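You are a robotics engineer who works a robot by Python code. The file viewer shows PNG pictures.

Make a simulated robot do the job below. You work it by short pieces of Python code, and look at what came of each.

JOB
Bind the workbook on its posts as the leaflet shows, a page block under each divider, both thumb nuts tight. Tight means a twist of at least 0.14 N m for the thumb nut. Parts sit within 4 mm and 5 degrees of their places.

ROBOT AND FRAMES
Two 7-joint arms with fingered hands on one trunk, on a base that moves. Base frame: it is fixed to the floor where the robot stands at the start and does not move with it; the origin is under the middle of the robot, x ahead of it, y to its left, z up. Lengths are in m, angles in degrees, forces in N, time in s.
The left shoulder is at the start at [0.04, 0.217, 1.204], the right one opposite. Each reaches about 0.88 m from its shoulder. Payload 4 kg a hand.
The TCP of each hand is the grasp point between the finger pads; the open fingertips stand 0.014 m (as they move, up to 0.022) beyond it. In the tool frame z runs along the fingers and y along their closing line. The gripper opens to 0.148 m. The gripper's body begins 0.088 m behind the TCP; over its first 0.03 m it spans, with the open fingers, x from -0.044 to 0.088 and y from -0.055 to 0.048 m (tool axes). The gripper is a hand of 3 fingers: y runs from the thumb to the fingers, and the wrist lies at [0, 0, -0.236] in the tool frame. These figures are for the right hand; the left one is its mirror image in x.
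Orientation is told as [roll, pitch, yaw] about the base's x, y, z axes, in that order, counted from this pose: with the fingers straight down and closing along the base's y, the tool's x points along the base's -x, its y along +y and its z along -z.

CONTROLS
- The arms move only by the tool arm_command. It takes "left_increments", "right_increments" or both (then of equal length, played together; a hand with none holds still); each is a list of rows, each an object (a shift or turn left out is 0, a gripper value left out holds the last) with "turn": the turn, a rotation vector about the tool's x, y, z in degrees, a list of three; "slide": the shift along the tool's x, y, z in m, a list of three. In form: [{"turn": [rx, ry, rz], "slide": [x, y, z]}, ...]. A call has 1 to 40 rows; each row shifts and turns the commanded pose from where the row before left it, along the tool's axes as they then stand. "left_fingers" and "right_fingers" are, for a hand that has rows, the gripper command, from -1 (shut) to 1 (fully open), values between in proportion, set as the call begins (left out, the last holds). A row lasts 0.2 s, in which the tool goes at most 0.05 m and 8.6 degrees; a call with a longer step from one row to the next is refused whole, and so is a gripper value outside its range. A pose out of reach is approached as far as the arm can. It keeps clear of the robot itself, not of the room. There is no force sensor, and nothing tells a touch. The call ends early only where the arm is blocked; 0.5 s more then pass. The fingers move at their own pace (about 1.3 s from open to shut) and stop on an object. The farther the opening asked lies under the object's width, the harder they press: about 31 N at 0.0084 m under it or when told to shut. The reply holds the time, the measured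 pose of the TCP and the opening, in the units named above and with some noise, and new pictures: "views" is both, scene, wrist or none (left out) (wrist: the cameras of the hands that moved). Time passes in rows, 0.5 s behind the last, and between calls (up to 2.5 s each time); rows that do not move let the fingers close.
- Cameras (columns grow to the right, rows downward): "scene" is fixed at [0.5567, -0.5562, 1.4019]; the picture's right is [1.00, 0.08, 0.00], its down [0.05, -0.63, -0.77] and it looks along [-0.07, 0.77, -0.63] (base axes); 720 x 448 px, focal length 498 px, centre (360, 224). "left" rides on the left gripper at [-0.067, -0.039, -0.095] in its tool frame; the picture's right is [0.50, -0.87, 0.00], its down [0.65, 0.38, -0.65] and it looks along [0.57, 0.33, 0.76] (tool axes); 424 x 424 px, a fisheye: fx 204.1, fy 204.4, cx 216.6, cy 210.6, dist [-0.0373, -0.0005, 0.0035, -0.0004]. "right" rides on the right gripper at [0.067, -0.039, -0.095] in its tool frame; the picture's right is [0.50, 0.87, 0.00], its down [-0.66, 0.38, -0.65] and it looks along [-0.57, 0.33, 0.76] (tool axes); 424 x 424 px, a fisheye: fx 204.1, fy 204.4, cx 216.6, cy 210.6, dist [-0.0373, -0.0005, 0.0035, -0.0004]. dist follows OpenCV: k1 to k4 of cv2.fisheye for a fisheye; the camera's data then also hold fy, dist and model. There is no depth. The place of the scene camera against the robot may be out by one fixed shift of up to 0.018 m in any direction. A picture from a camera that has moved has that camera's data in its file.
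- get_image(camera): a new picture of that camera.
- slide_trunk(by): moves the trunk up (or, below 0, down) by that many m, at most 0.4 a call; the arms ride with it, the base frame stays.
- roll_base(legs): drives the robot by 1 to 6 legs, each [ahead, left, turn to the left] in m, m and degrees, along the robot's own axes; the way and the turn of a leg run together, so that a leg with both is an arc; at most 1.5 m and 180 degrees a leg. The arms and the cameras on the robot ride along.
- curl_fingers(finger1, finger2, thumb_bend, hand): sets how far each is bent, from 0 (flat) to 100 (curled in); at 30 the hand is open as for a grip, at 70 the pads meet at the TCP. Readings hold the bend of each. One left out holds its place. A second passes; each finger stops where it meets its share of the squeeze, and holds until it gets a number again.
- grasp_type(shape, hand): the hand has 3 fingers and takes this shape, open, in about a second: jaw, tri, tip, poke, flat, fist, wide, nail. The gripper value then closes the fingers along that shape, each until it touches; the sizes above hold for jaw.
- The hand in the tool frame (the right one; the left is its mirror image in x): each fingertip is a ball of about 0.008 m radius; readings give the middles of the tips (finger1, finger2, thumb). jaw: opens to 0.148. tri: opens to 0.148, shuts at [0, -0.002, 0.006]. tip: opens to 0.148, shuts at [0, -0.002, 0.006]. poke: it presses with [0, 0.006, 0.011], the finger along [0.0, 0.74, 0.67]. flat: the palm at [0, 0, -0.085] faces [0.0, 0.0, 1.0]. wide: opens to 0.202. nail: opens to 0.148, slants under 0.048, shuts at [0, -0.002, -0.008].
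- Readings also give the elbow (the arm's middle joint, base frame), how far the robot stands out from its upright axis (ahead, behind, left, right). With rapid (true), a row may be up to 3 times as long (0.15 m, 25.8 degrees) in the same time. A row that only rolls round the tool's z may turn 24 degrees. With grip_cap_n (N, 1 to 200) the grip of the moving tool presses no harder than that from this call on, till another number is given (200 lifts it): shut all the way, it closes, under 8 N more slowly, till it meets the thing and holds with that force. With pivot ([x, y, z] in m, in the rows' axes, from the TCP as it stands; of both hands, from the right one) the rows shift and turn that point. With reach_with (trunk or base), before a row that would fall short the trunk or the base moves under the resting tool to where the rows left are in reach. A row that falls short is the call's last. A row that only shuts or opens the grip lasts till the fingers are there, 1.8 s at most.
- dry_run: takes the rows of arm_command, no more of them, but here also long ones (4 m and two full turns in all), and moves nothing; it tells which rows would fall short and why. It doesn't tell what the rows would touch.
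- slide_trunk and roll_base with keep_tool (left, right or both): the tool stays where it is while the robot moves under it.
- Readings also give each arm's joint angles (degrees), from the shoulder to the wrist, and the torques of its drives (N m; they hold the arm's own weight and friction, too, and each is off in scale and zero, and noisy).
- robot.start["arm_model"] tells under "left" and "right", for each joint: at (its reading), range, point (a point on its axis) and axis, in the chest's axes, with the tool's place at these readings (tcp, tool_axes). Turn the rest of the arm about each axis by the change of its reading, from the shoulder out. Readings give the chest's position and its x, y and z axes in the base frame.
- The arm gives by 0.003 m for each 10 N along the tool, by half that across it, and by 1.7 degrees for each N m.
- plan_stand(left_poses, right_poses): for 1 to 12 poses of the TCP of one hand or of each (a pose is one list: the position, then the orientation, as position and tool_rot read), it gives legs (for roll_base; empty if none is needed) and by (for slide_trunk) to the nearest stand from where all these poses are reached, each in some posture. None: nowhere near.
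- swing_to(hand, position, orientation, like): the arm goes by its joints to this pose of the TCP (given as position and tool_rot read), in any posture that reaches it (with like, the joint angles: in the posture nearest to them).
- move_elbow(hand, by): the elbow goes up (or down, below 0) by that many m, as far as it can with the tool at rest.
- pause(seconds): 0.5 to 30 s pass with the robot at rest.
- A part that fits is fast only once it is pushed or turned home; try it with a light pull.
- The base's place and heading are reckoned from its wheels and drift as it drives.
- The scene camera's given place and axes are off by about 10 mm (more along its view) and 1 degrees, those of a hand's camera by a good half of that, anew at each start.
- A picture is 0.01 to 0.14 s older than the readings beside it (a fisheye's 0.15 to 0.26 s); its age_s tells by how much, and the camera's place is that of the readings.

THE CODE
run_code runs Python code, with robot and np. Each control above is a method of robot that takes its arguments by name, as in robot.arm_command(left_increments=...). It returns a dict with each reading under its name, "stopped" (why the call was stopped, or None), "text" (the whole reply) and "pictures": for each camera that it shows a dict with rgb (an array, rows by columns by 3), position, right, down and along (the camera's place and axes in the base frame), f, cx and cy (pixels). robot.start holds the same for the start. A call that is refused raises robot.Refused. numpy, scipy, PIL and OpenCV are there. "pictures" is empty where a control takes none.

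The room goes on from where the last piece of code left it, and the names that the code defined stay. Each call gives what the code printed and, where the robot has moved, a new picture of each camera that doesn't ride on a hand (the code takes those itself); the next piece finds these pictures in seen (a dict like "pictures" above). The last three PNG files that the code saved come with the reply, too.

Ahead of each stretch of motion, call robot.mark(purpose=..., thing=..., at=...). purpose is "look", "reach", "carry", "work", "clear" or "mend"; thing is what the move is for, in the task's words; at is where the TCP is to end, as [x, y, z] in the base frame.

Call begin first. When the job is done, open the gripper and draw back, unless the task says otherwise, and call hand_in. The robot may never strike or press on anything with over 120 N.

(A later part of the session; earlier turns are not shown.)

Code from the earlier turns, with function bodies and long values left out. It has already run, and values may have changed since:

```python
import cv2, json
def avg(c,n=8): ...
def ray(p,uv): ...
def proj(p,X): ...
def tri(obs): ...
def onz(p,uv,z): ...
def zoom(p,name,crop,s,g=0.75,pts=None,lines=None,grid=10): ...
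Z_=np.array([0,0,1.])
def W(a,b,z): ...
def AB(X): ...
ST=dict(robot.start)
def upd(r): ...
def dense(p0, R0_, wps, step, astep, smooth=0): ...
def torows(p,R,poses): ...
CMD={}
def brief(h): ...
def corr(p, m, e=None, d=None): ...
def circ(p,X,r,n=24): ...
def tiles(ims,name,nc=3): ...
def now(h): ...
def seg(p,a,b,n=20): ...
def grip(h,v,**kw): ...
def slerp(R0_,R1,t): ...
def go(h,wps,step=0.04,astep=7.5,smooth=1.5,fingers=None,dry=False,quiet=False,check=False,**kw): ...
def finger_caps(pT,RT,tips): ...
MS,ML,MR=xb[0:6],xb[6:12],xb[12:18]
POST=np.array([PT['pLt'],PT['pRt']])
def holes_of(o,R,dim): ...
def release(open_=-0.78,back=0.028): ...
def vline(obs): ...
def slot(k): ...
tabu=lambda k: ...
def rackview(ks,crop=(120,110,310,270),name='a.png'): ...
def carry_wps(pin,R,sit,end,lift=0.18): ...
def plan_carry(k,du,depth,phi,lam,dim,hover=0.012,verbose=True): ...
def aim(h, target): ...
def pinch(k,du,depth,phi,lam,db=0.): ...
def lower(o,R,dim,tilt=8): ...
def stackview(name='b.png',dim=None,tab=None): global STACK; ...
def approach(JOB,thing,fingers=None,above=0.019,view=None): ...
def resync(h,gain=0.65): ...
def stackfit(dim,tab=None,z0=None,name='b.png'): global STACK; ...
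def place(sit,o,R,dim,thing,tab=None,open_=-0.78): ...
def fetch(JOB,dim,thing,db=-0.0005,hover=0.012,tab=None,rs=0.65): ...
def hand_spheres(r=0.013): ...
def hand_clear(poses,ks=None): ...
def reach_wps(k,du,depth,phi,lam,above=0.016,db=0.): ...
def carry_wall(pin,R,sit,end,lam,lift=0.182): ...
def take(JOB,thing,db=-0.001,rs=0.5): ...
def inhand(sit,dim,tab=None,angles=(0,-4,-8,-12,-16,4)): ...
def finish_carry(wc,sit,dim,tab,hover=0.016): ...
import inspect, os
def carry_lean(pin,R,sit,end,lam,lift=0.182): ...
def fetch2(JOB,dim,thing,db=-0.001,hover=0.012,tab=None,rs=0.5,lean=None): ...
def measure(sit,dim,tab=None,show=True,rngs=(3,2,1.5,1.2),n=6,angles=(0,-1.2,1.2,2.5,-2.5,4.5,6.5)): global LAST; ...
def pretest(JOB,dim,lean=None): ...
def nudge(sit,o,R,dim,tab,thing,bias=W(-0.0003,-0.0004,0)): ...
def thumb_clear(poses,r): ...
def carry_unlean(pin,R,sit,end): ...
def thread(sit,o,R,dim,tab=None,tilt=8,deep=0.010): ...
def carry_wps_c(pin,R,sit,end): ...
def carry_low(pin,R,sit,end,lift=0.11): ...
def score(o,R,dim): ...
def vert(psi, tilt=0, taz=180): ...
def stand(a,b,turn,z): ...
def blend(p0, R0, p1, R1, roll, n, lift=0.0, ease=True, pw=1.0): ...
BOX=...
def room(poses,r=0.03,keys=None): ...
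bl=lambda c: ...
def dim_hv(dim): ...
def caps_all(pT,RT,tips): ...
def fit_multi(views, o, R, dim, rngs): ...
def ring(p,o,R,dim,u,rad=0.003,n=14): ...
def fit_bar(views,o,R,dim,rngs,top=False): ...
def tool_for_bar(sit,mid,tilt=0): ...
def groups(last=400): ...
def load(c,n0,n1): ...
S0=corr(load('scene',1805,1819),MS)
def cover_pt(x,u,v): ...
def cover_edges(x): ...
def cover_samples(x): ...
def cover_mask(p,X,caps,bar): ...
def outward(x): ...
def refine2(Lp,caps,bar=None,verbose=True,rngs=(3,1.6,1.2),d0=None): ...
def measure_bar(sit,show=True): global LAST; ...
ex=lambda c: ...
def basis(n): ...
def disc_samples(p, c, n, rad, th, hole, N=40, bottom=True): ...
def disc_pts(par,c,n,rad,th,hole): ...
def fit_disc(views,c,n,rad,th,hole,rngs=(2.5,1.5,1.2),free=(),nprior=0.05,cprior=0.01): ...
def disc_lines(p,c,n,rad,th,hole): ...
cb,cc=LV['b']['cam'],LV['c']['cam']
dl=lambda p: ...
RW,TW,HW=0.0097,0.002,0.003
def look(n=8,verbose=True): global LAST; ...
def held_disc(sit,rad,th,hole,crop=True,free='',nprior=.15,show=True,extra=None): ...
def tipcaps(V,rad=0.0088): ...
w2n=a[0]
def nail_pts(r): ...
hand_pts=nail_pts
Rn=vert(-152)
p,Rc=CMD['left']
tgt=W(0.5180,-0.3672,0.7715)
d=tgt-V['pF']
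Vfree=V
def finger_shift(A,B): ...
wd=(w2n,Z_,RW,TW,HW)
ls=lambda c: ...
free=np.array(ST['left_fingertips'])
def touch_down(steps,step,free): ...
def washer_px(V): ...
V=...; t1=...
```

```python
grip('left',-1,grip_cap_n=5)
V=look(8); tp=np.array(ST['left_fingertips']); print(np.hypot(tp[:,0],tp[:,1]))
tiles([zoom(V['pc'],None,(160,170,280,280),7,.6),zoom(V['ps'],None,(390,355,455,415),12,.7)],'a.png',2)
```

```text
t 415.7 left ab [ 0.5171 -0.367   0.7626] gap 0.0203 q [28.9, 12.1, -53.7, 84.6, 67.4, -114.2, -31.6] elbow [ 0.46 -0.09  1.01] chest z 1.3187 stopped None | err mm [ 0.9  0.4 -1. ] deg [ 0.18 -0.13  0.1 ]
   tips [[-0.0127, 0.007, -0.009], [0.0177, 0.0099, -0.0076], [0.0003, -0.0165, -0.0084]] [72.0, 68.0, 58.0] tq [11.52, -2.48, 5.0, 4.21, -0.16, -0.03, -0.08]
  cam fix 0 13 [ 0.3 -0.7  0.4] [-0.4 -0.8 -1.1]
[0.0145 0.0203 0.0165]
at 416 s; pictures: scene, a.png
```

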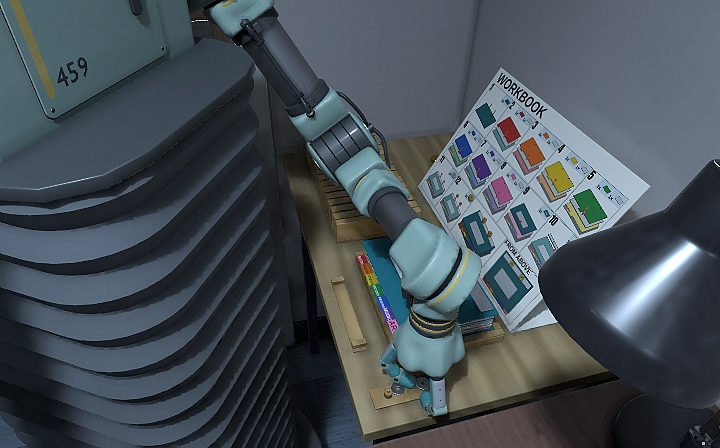

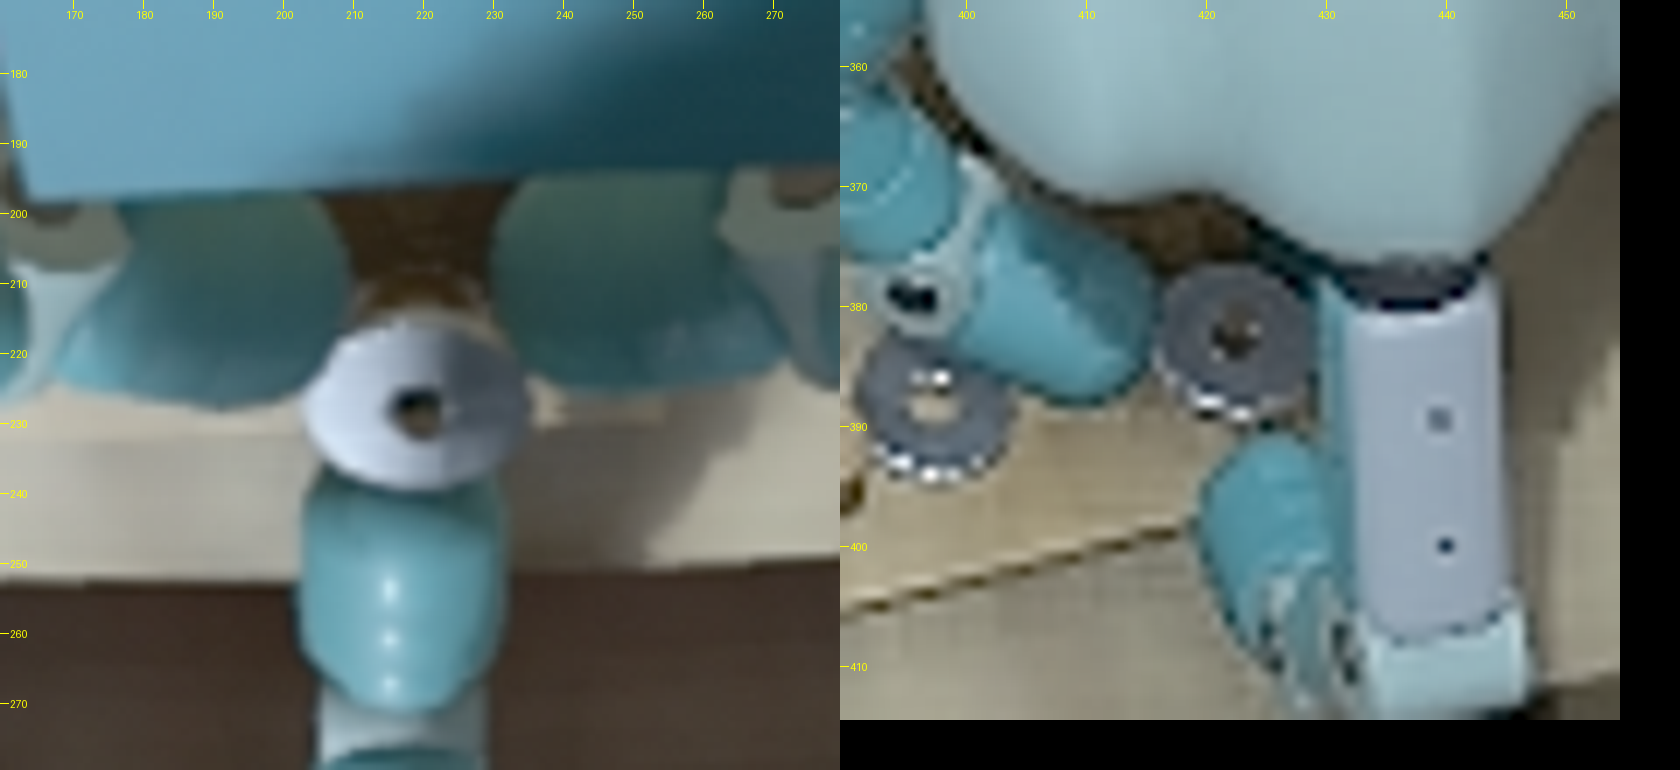

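```python
p,Rc=CMD['left']
poses=dense(p,Rc,[(p+Z_*0.0025,Rc)],0.0013,5,0)+[(p+Z_*0.0025,Rc)]*2
r=upd(robot.arm_command(left_increments=torows(p,Rc,poses))); CMD['left']=poses[-1]; brief('left')
V=look(8); tp=np.array(ST['left_fingertips']); print(tp,np.hypot(tp[:,0],tp[:,1]))
tiles([zoom(V['pc'],None,(160,170,280,280),7,.6),zoom(V['ps'],None,(390,355,455,415),12,.7)],'a.png',2)
```

```text
t 416.6 left ab [ 0.5155 -0.3661  0.7656] gap 0.0187 q [29.0, 12.2, -53.6, 85.0, 67.9, -114.8, -31.1] elbow [ 0.46 -0.09  1.01] chest z 1.3187 stopped None | err mm [-0.6  1.3 -0.5] deg [ 0.18 -0.13  0.1 ]
  cam fix 0 10 [ 0.  -0.5  0.4] [-0.2 -0.2 -0.3]
[[-0.0127  0.007  -0.009 ]
 [ 0.0153  0.0097 -0.0086]
 [ 0.     -0.0169 -0.009 ]] [0.0145 0.0181 0.0169]
at 417 s; pictures: scene, a.png
```

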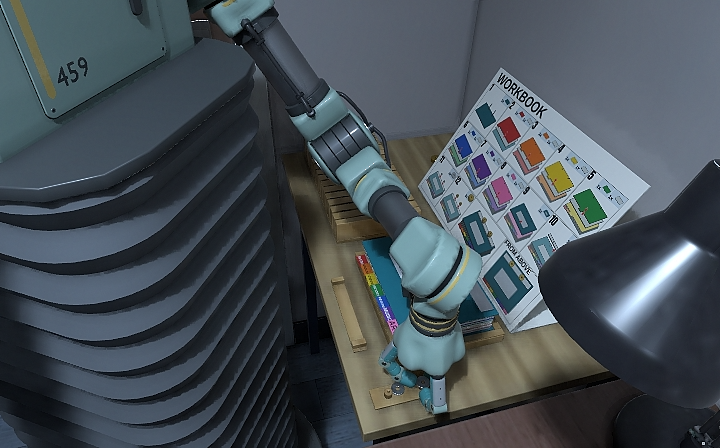

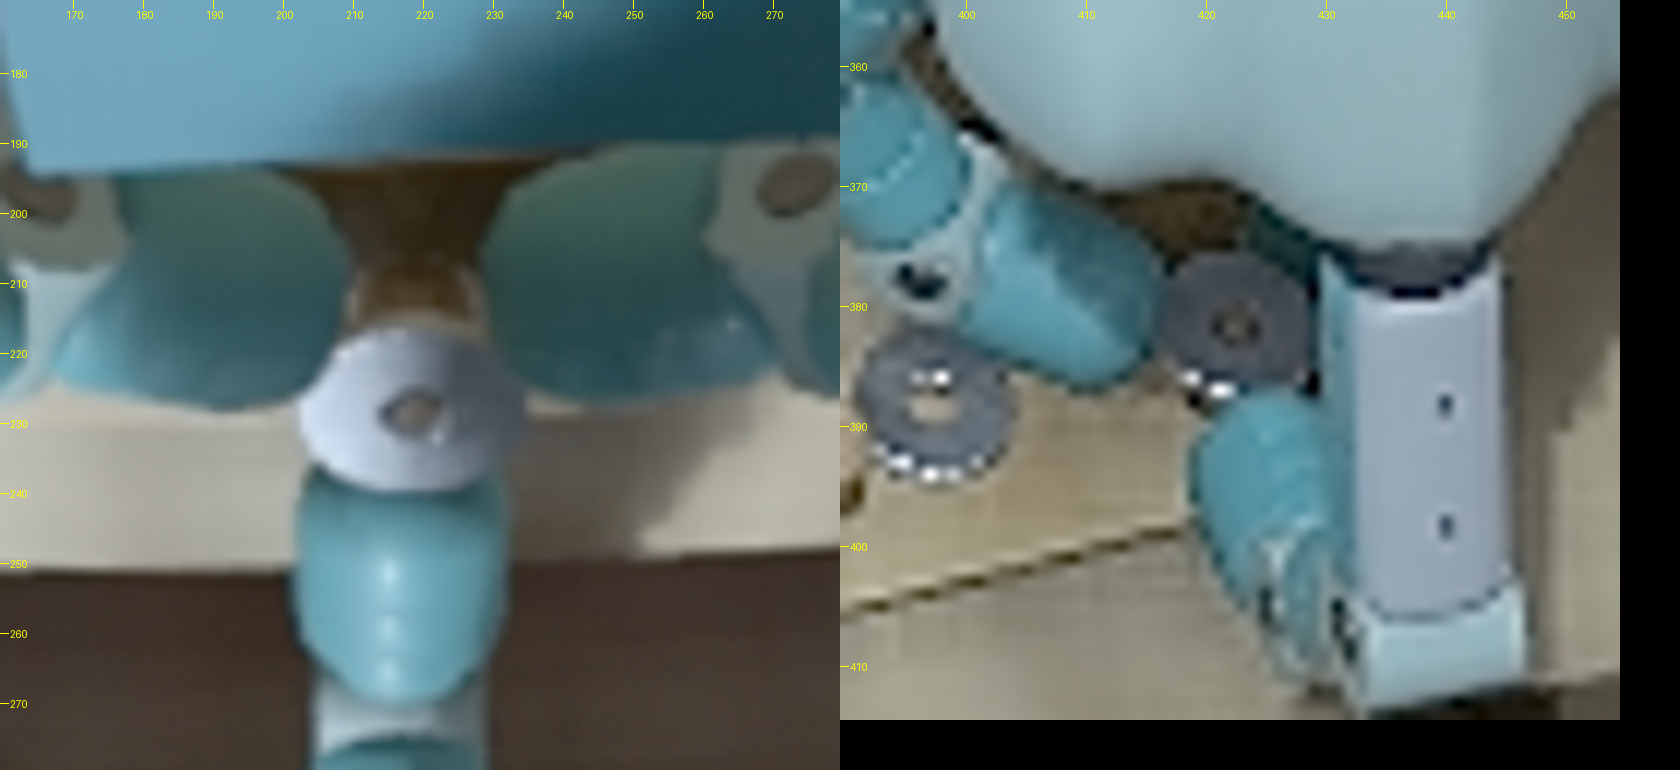

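```python
p,Rc=CMD['left']
robot.mark(purpose='carry',thing='washer onto the right post',at=(POST[1]-Z_*0.012).tolist())
go('left',[(p+Z_*0.006,Rc,0.004),(p+Z_*0.035,Rc,0.008)],step=0.008,smooth=1)
def caps_nail(pT,RT,tips,rad=0.0085):
    caps=[]
    for t in np.array(tips):
        r=np.hypot(t[0],t[1]); e=np.r_[t[:2]/r,0]; j=[t,e*(r+.02)+[0,0,-.014],e*(r+.038)+[0,0,-.043],e*.04+[0,0,-.09]]; j=[pT+RT@x for x in j]
        caps+=[(j[0],j[1],rad),(j[1],j[2],.0115),(j[2],j[3],.014)]
    return caps
def occl_front(cam,X,caps):
    d=X-cam; L=np.linalg.norm(d,axis=1); d=d/L[:,None]; m=np.zeros(len(X),bool)
    for a,b,r in caps:
        for s in np.linspace(0,1,6):
            c=a+(b-a)*s-cam; t=d@c; h2=r*r-(c@c-t*t); m|=(h2>0)&(t-np.sqrt(np.maximum(h2,0))<L-0.002)
    return m
exec(inspect.getsource(fit_disc).replace("m&=~occl(p","m&=~occl_front(p"))
def tipcaps(V):
    f=caps_nail if ST['left_shape']=='nail' else (lambda p,R,t:[(a,b,.0085 if i%3==0 else r) for i,(a,b,r) in enumerate(finger_caps(p,R,t)[:9])])
    return f(V['pF'],V['RF'],ST['left_fingertips'])
sitW,a=held_disc((np.array([0.001,0.0005,-0.0115]),np.array([0,0,-1.])),RW,TW,HW)
```

```text
t 418.7 left ab [ 0.5178 -0.3664  0.8004] gap 0.0 q [30.1, 12.7, -52.1, 90.8, 74.5, -124.0, -24.3] elbow [ 0.47 -0.09  1.02] chest z 1.319 stopped None | err mm [ 1.7  1.  -0.7] deg [ 0.27 -0.08  0.1 ]
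  cam fix 0 30 [-0.2 -0.6 -0.6] [-0.2 -0.8 -2.7]
  disc top [ 0.5172 -0.3661  0.8158] normal [-0.011  0.208  0.978] [0.0097 0.002 ] [(48, 0.24), (11, 0.64)] in hand [ -1.4  -0.  -15.7] tips [[-0.005, 0.004, -0.0065], [0.0069, 0.0045, -0.0074], [0.0004, -0.0066, -0.0084]]
at 419 s; pictures: scene, a.png
```

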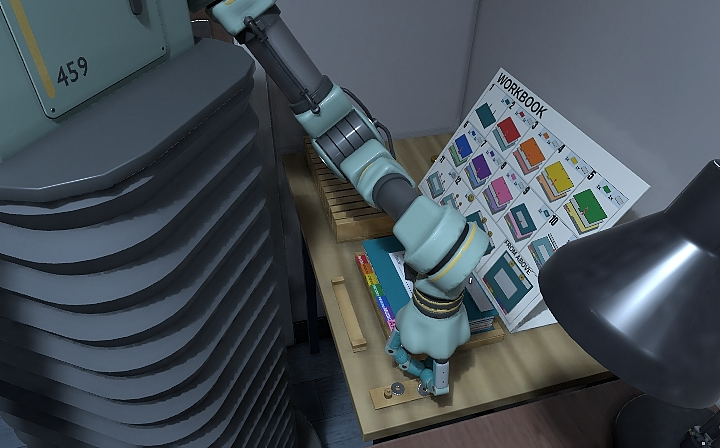

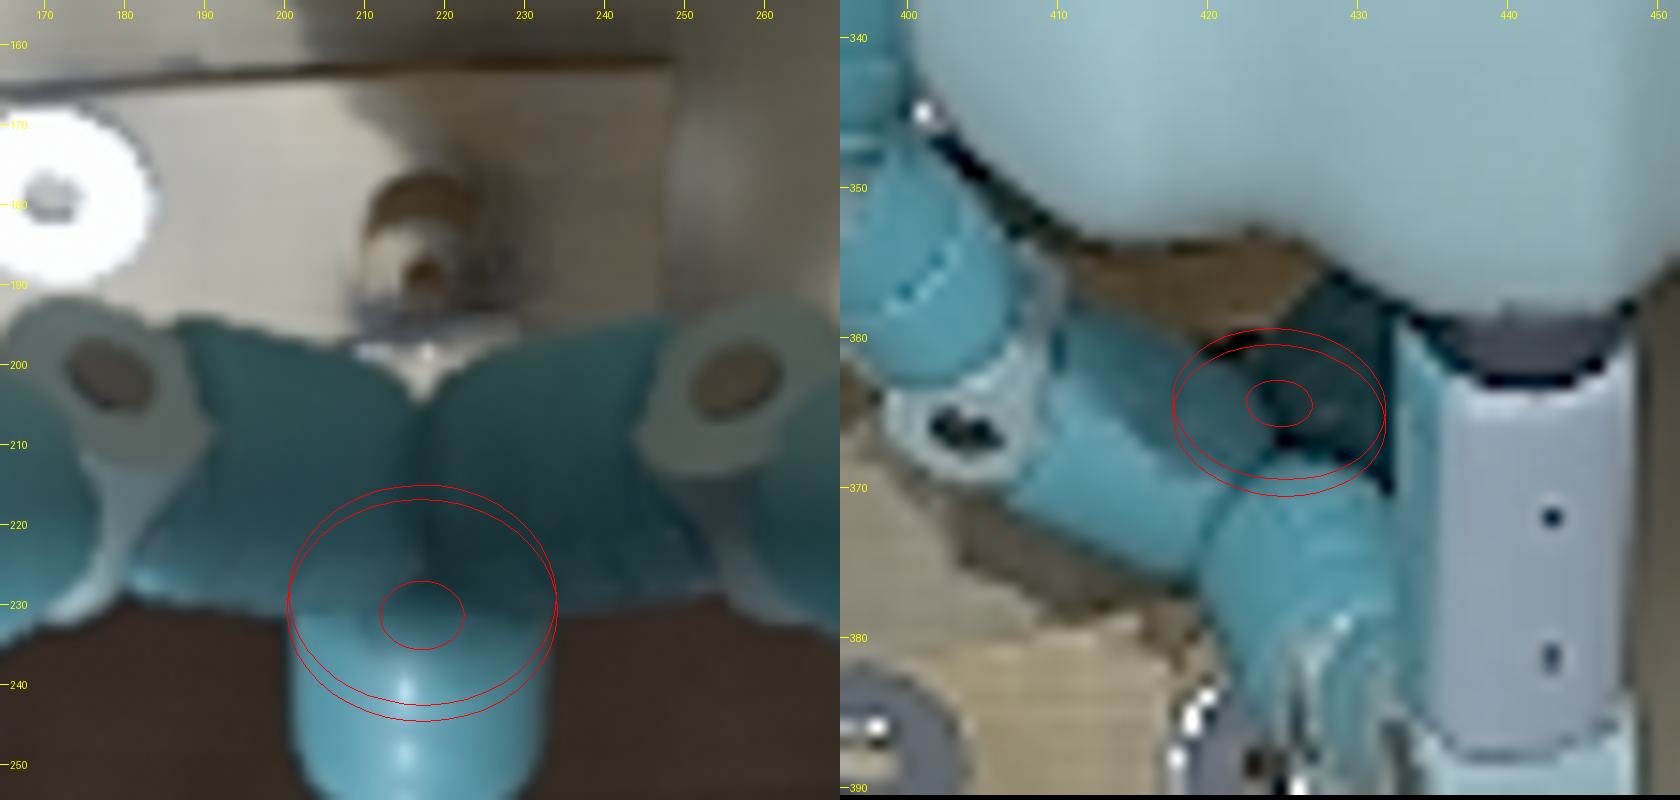

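```python
V=look(14); Rp=avg('right',14); pr=corr(Rp,MR)
tiles([zoom(V['pc'],None,(150,150,270,240),7,.55),zoom(V['ps'],None,(385,365,450,410),13,.7),zoom(pr,None,(280,190,340,230),14,.6)],'a.png',2)
```

```text
cam fix 0 30 [-0.2 -0.6 -0.6] [-0.2 -0.8 -2.7]
at 419 s; pictures: a.png
```

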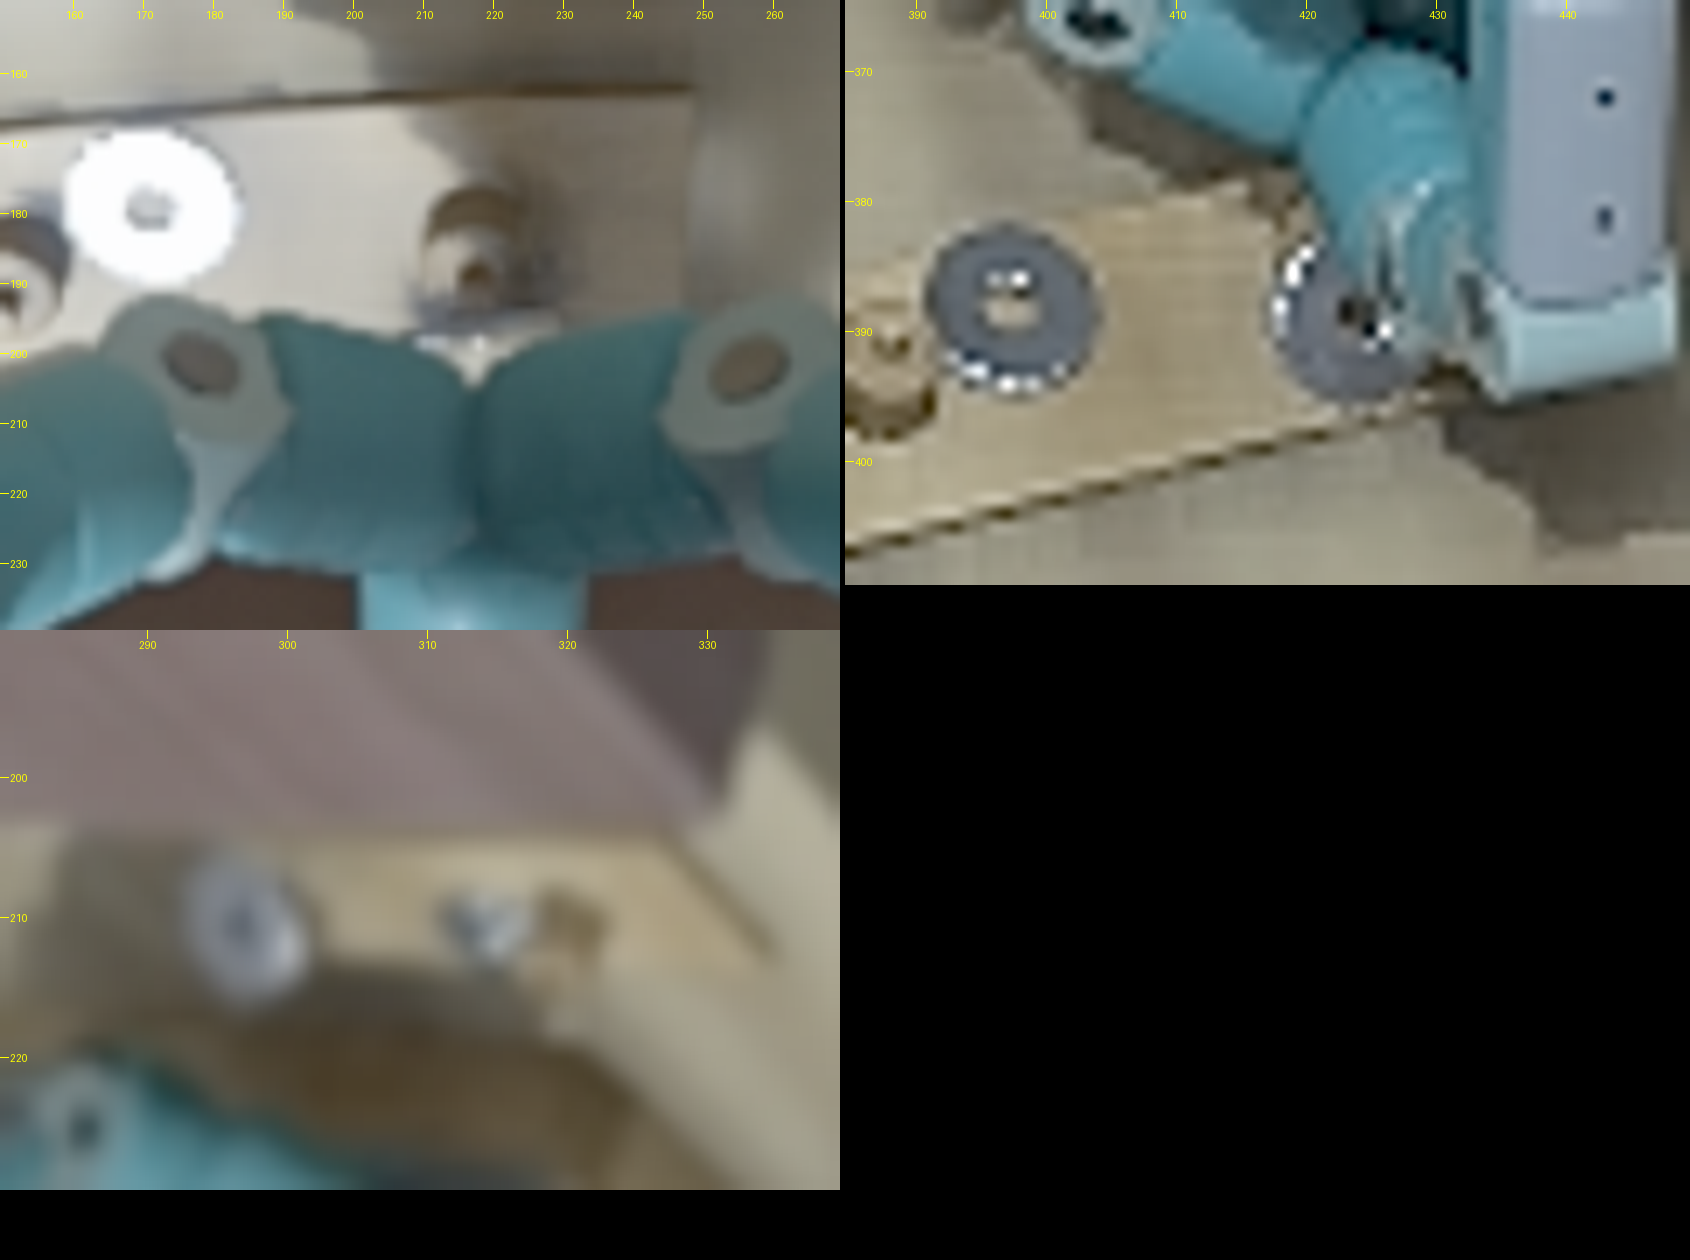

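```python
w1n=W(0.4822,-0.3619,0.7656); Rn=vert(-156); p,Rc=CMD['left']
tgt=W(0.4822,-0.3619,0.7775); d=tgt-V['pF']
robot.mark(purpose='reach',thing='washer',at=W(0.4822,-0.3619,0.764).tolist())
poses=[(p,Rc)]+dense(p,Rc,[(p+d*[1,1,0]-Z_*0.004,Rn),(p+d,Rn,0.006)],0.012,5,1.2)
r=upd(robot.arm_command(left_increments=torows(p,Rc,poses),left_fingers=-0.61)); CMD['left']=poses[-1]; brief('left')
def look_w(c,n=Z_,rad=RW,th=TW,hole=HW,free=''):
    V=look(10); tc=tipcaps(V)
    # the washer's known place anchors the hand camera as well
    a,s=fit_disc([(V['pc'],1,tc)],c,n,rad,th,hole,rngs=(4,2.5,1.5,1.2),nprior=.005,cprior=.003)
    q=onz(V['pc'],proj(V['pc'],a[0]),c[2]); off=V['pF']-q
    print('  tool minus washer (hand camera) mm',(AB(off)*1000).round(1),s,'| by readings',(AB(V['pT']-c)*1000).round(1),'tips',ST['left_fingertips'])
    u=proj(V['ps'],c).astype(int); ls=lambda p_,cc:disc_lines(p_,cc,n,rad,th,hole)+[circ(p_,x,.008) for x in V['X']]
    tiles([zoom(V['pc'],None,(140,140,300,280),5,.6,lines=ls(V['pc'],q)),zoom(V['ps'],None,(u[0]-40,u[1]-40,u[0]+45,u[1]+37),9,.7,lines=ls(V['ps'],c))],'a.png',2)
    return V,off
V,off=look_w(w1n)
```

```text
t 421.7 left ab [ 0.4821 -0.3624  0.7798] gap 0.0271 q [26.8, 12.4, -55.5, 92.5, 70.4, -121.2, -26.2] elbow [ 0.45 -0.08  1.01] chest z 1.319 stopped None | err mm [ 1.7 -0.3  1.3] deg [0.31 0.03 0.3 ]
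  cam fix 0 9 [ 0.  -0.7  0.4] [-0.3 -0.3 -0.4]
  tool minus washer (hand camera) mm [-0.3 -0.1 13.4] [(64, 0.78)] | by readings [-0.7  0.2 13. ] tips [[-0.0199, 0.0114, -0.0079], [0.0183, 0.0109, -0.0084], [-0.0006, -0.0219, -0.0076]]
at 422 s; pictures: scene, a.png
```

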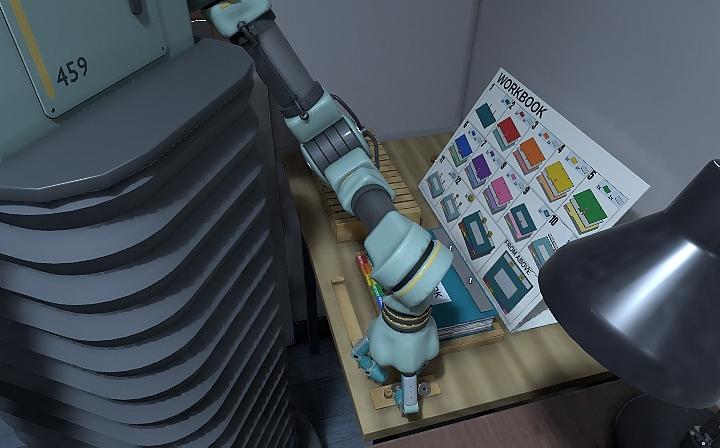

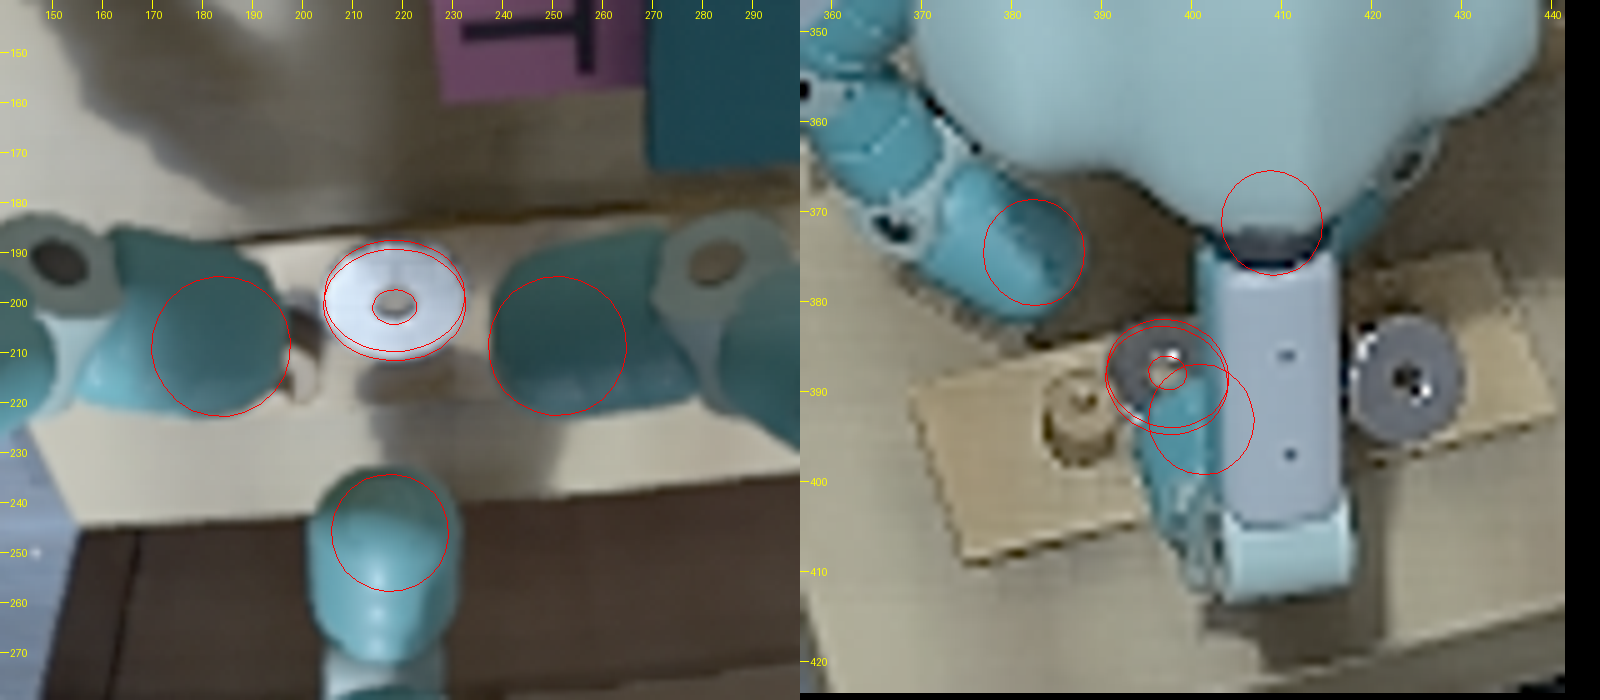

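```python
p,Rc=CMD['left']; free=np.array(ST['left_fingertips'])
go('left',[(p+W(0.0005,0,-0.0148),Rc)],step=0.005,smooth=1)
V,off=look_w(w1n); print(ST['left_joint torques'])
```

```text
t 422.9 left ab [ 0.4816 -0.3608  0.7642] gap 0.0271 q [26.3, 12.1, -56.0, 89.9, 67.5, -117.2, -29.3] elbow [ 0.45 -0.08  1.  ] chest z 1.319 stopped None | err mm [0.7 1.3 0.5] deg [0.27 0.12 0.3 ]
  cam fix 0 7 [ 0.  -0.9  0.7] [-0.4  0.4  0.5]
  tool minus washer (hand camera) mm [ 0.1 -0.8 -0.9] [(64, 0.64)] | by readings [-0.4 -0.2 -1.7] tips [[-0.0199, 0.0114, -0.0079], [0.0183, 0.0109, -0.0084], [-0.0006, -0.0219, -0.0076]]
[10.45, -2.74, 4.82, 4.46, -0.36, 0.11, -0.07]
at 423 s; pictures: scene, a.png
```

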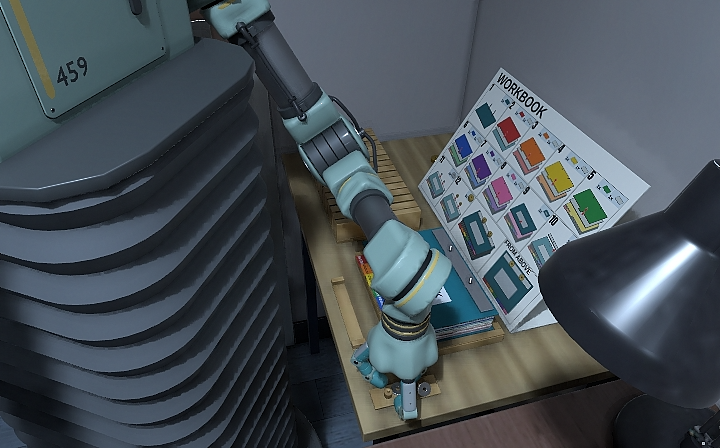

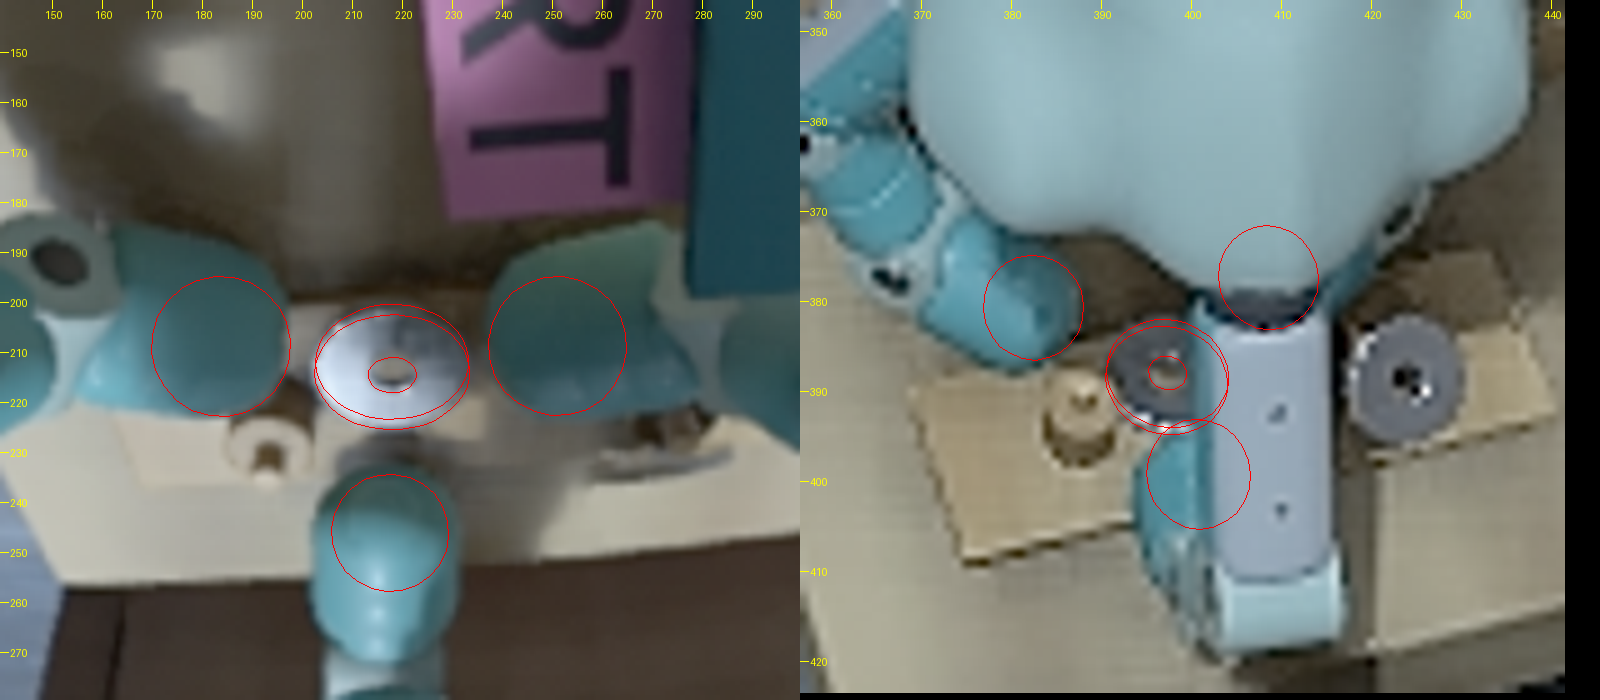

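```python
p,Rc=CMD['left']
go('left',[(p+W(0,0.0002,-0.0013),Rc)],step=0.003,smooth=0); print(ST['left_fingertips'],ST['left_joint torques'])
grip('left',-1,grip_cap_n=5)
V=look(8); tp=np.array(ST['left_fingertips']); print(np.hypot(tp[:,0],tp[:,1]))
tiles([zoom(V['pc'],None,(160,160,280,270),7,.6),zoom(V['ps'],None,(365,360,430,420),12,.7)],'a.png',2)
```

```text
t 423.7 left ab [ 0.4817 -0.3611  0.7643] gap 0.0293 q [26.2, 12.2, -56.0, 89.9, 67.2, -116.8, -29.6] elbow [ 0.45 -0.08  1.  ] chest z 1.319 stopped None | err mm [0.7 0.7 1.9] deg [ 0.17 -0.14  0.2 ]
[[-0.0191, 0.0105, -0.0085], [0.0189, 0.011, -0.0092], [-0.0006, -0.0219, -0.0076]] [9.41, -0.77, 4.54, 3.84, -0.39, -0.15, -0.04]
t 424.6 left ab [ 0.4826 -0.3611  0.765 ] gap 0.0127 q [26.3, 12.3, -56.0, 90.0, 67.4, -117.0, -29.4] elbow [ 0.45 -0.08  1.  ] chest z 1.319 stopped None | err mm [1.6 0.7 2.6] deg [ 0.21 -0.23  0.2 ]
   tips [[-0.013, 0.0069, -0.0072], [0.0133, 0.0082, -0.0081], [0.0003, -0.0146, -0.0082]] [71.0, 71.0, 60.0] tq [9.44, -1.16, 4.28, 3.58, -0.19, 0.14, 0.01]
  cam fix 0 7 [ 0.  -0.3  0.3] [-0.1  0.1  0.1]
[0.0147 0.0156 0.0146]
at 425 s; pictures: scene, a.png
```

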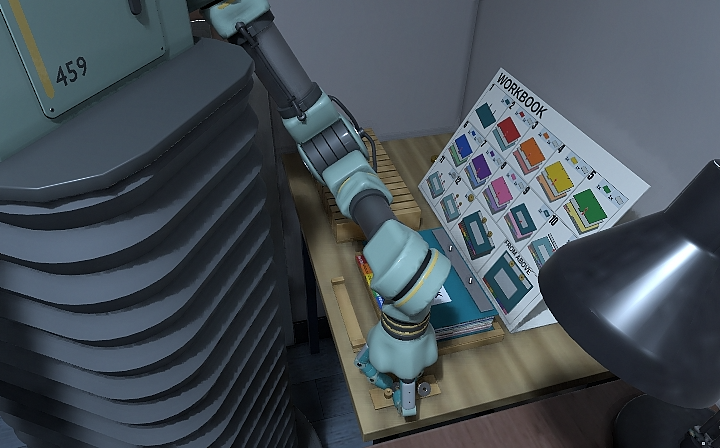

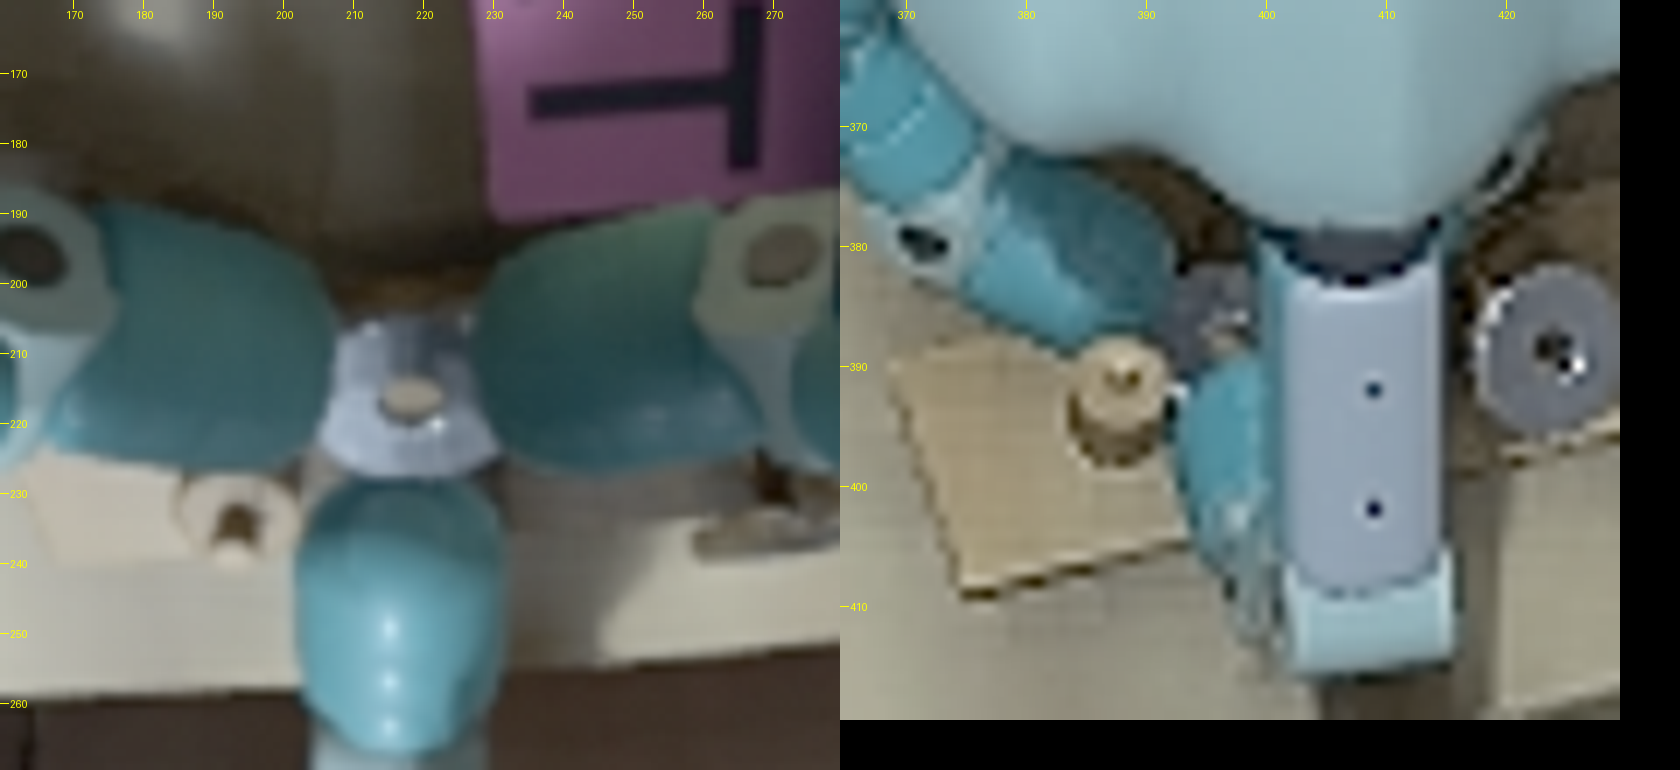

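```python
p,Rc=CMD['left']
robot.mark(purpose='carry',thing='washer onto the right post',at=(POST[1]-Z_*0.008).tolist())
go('left',[(p+Z_*0.012,Rc)],step=0.006,smooth=0)
V=look(8); tp=np.array(ST['left_fingertips']); print(tp,np.hypot(tp[:,0],tp[:,1]))
tiles([zoom(V['pc'],None,(160,160,280,270),7,.6),zoom(V['ps'],None,(365,360,430,420),12,.7)],'a.png',2)
```

```text
t 425.5 left ab [ 0.4822 -0.3604  0.7733] gap 0.0137 q [26.6, 12.5, -55.8, 91.7, 69.4, -119.5, -27.4] elbow [ 0.46 -0.08  1.  ] chest z 1.3189 stopped None | err mm [ 1.2  1.5 -1.1] deg [ 0.26 -0.1   0.2 ]
  cam fix 0 8 [-0.   0.8 -0.6] [ 0.4 -0.1 -0.2]
[[-0.013   0.0069 -0.0072]
 [ 0.0128  0.0063 -0.0081]
 [ 0.0003 -0.0146 -0.0082]] [0.0147 0.0143 0.0146]
at 425 s; pictures: scene, a.png
```

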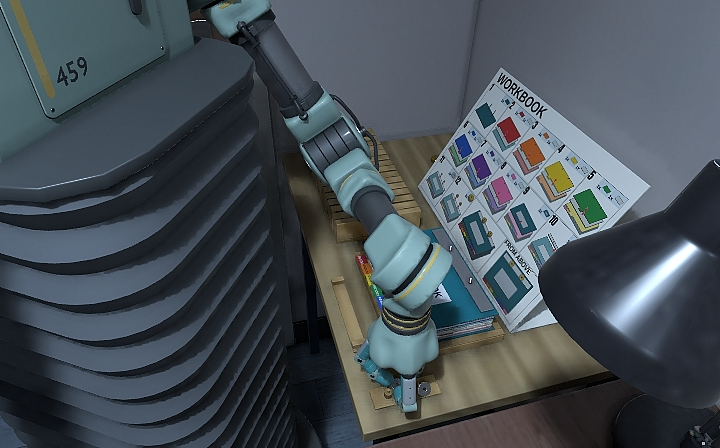

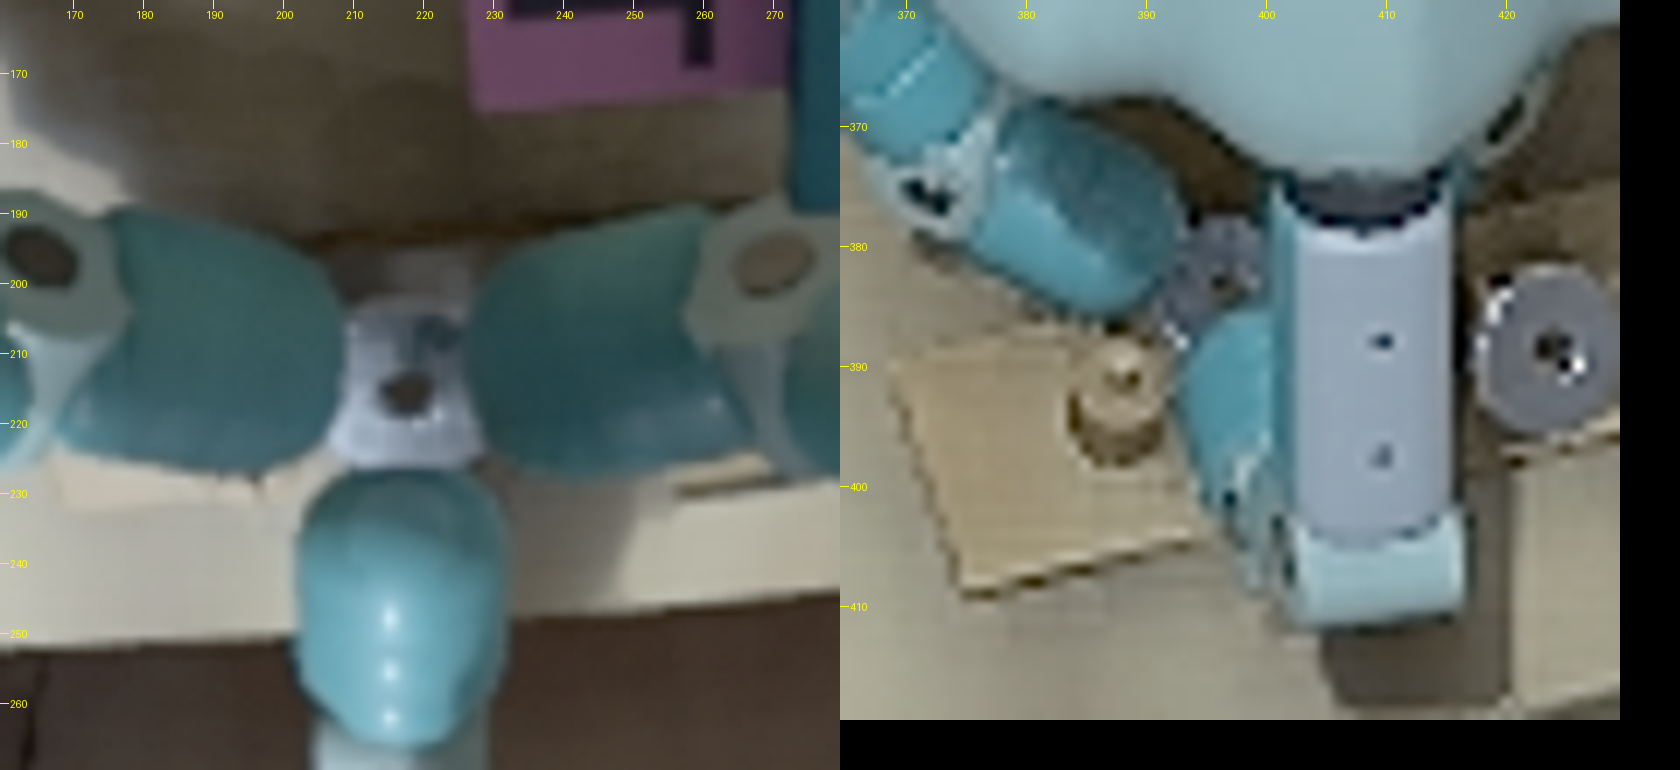

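```python
VA=V
r=upd(robot.pause(seconds=2.0)); print(ST['t'],ST['left_fingertips'])
V=look(8)
tiles([zoom(VA['pc'],None,(190,190,245,240),14,.6),zoom(V['pc'],None,(190,190,245,240),14,.6)],'a.png',2)
```

```text
427.5 [[-0.013, 0.0069, -0.0072], [0.0128, 0.0063, -0.0081], [0.0003, -0.0146, -0.0082]]
  cam fix 0 8 [ 0.  -0.1  0. ] [-0.   0.3  0.4]
at 427 s; pictures: scene, a.png
```

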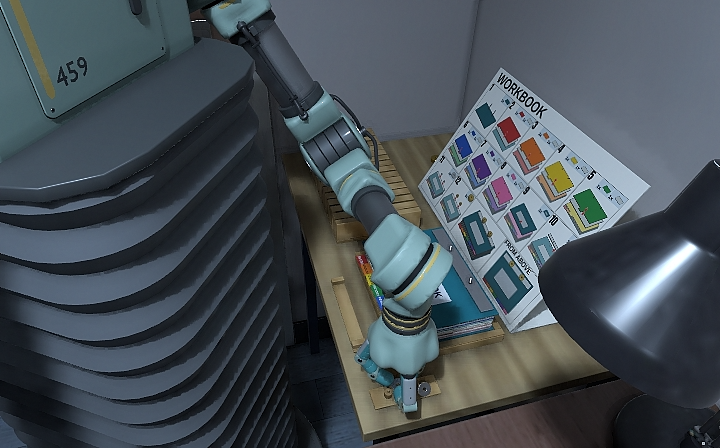

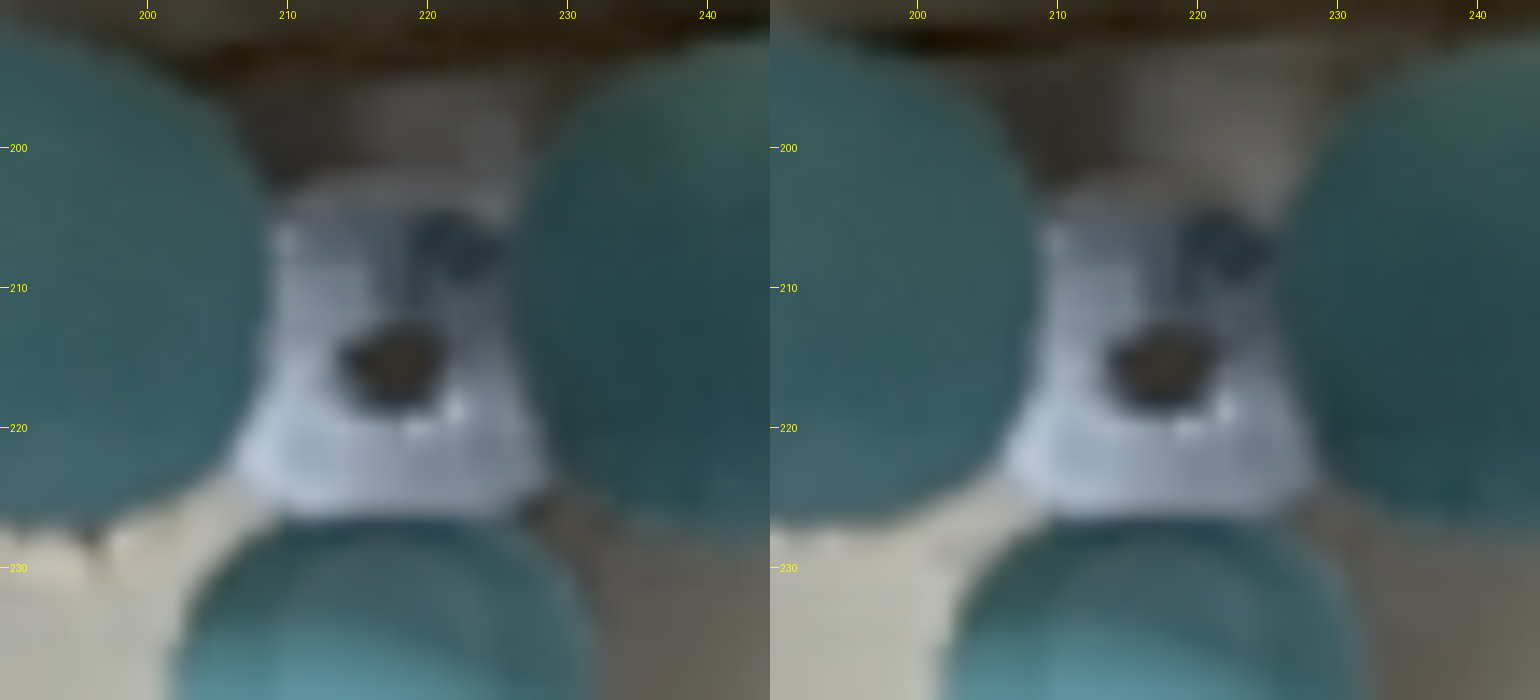

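```python
def in_tool(V,uv,zt):
    d=V['RF'].T@ray(V['pc'],np.array(uv,float)); c=V['RF'].T@(V['pc']['position']-V['pF']); return c+d*(zt-c[2])/d[2]
cW=in_tool(V,(217.6,215.8),-0.001); print(cW); sitW=(cW,np.array([0,0,-1.]))
Rp_=vert(-120); p,Rc=CMD['left']; off=p-V['pF']
end=POST[0]+Z_*(0.002+0.009)-Rp_@cW+off
w=[(p+Z_*0.05,Rc,0.018),(W(0.505,-0.335,0.848),slerp(Rc,Rp_,.2)),(end+W(-.01,-.012,0.008),Rp_),(end,Rp_,0.008)]
print(room(dense(p,Rc,w,0.03,7,1.5)[1:],0.0147)); assert go('left',w,step=0.03,astep=7,dry=True)
robot.mark(purpose='carry',thing='washer onto the left post',at=(end-Z_*0.018).tolist())
go('left',w,step=0.03,astep=7)
postl=lambda c:[seg(c,x_,x_-Z_*.012) for x_ in POST]
sitW2,a=held_disc(sitW,RW,TW,HW,extra=postl,nprior=.05); print('disc - post mm',(AB(a[0]-POST[0])*1000).round(1))
```

```text
[ 0.      0.0004 -0.001 ]
{'stack': 0.025, 'tabs': 0.031, 'table': 0.033, 'postL': 0.012, 'postR': 0.026, 'bar': 0.022, 'tray': 0.027, 'board': 0.031, 'lamp': 0.059}
15 every row is in reach
t 431.6 left ab [ 0.6397 -0.1602  0.8439] gap 0.0137 q [21.5, 39.9, -32.0, 103.0, 87.7, -122.7, -11.7] elbow [0.5  0.09 1.06] chest z 1.3185 stopped None | err mm [0.7 0.8 0.6] deg [ 0.1   0.17 -0.  ]
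  cam fix 0 63 [1.1 0.1 1.1] [ 2.   1.  -2.6]
  disc top [ 0.6401 -0.1608  0.8447] normal [0.024 0.013 1.   ] [0.0097 0.002 ] [(36, 0.77), (12, 0.78)] in hand [ 0.5  0.5 -0.8] tips [[-0.013, 0.0069, -0.0072], [0.0128, 0.0063, -0.0081], [0.0003, -0.0146, -0.0082]]
disc - post mm [ 0.1 -0.  12.2]
at 432 s; pictures: scene, a.png
```

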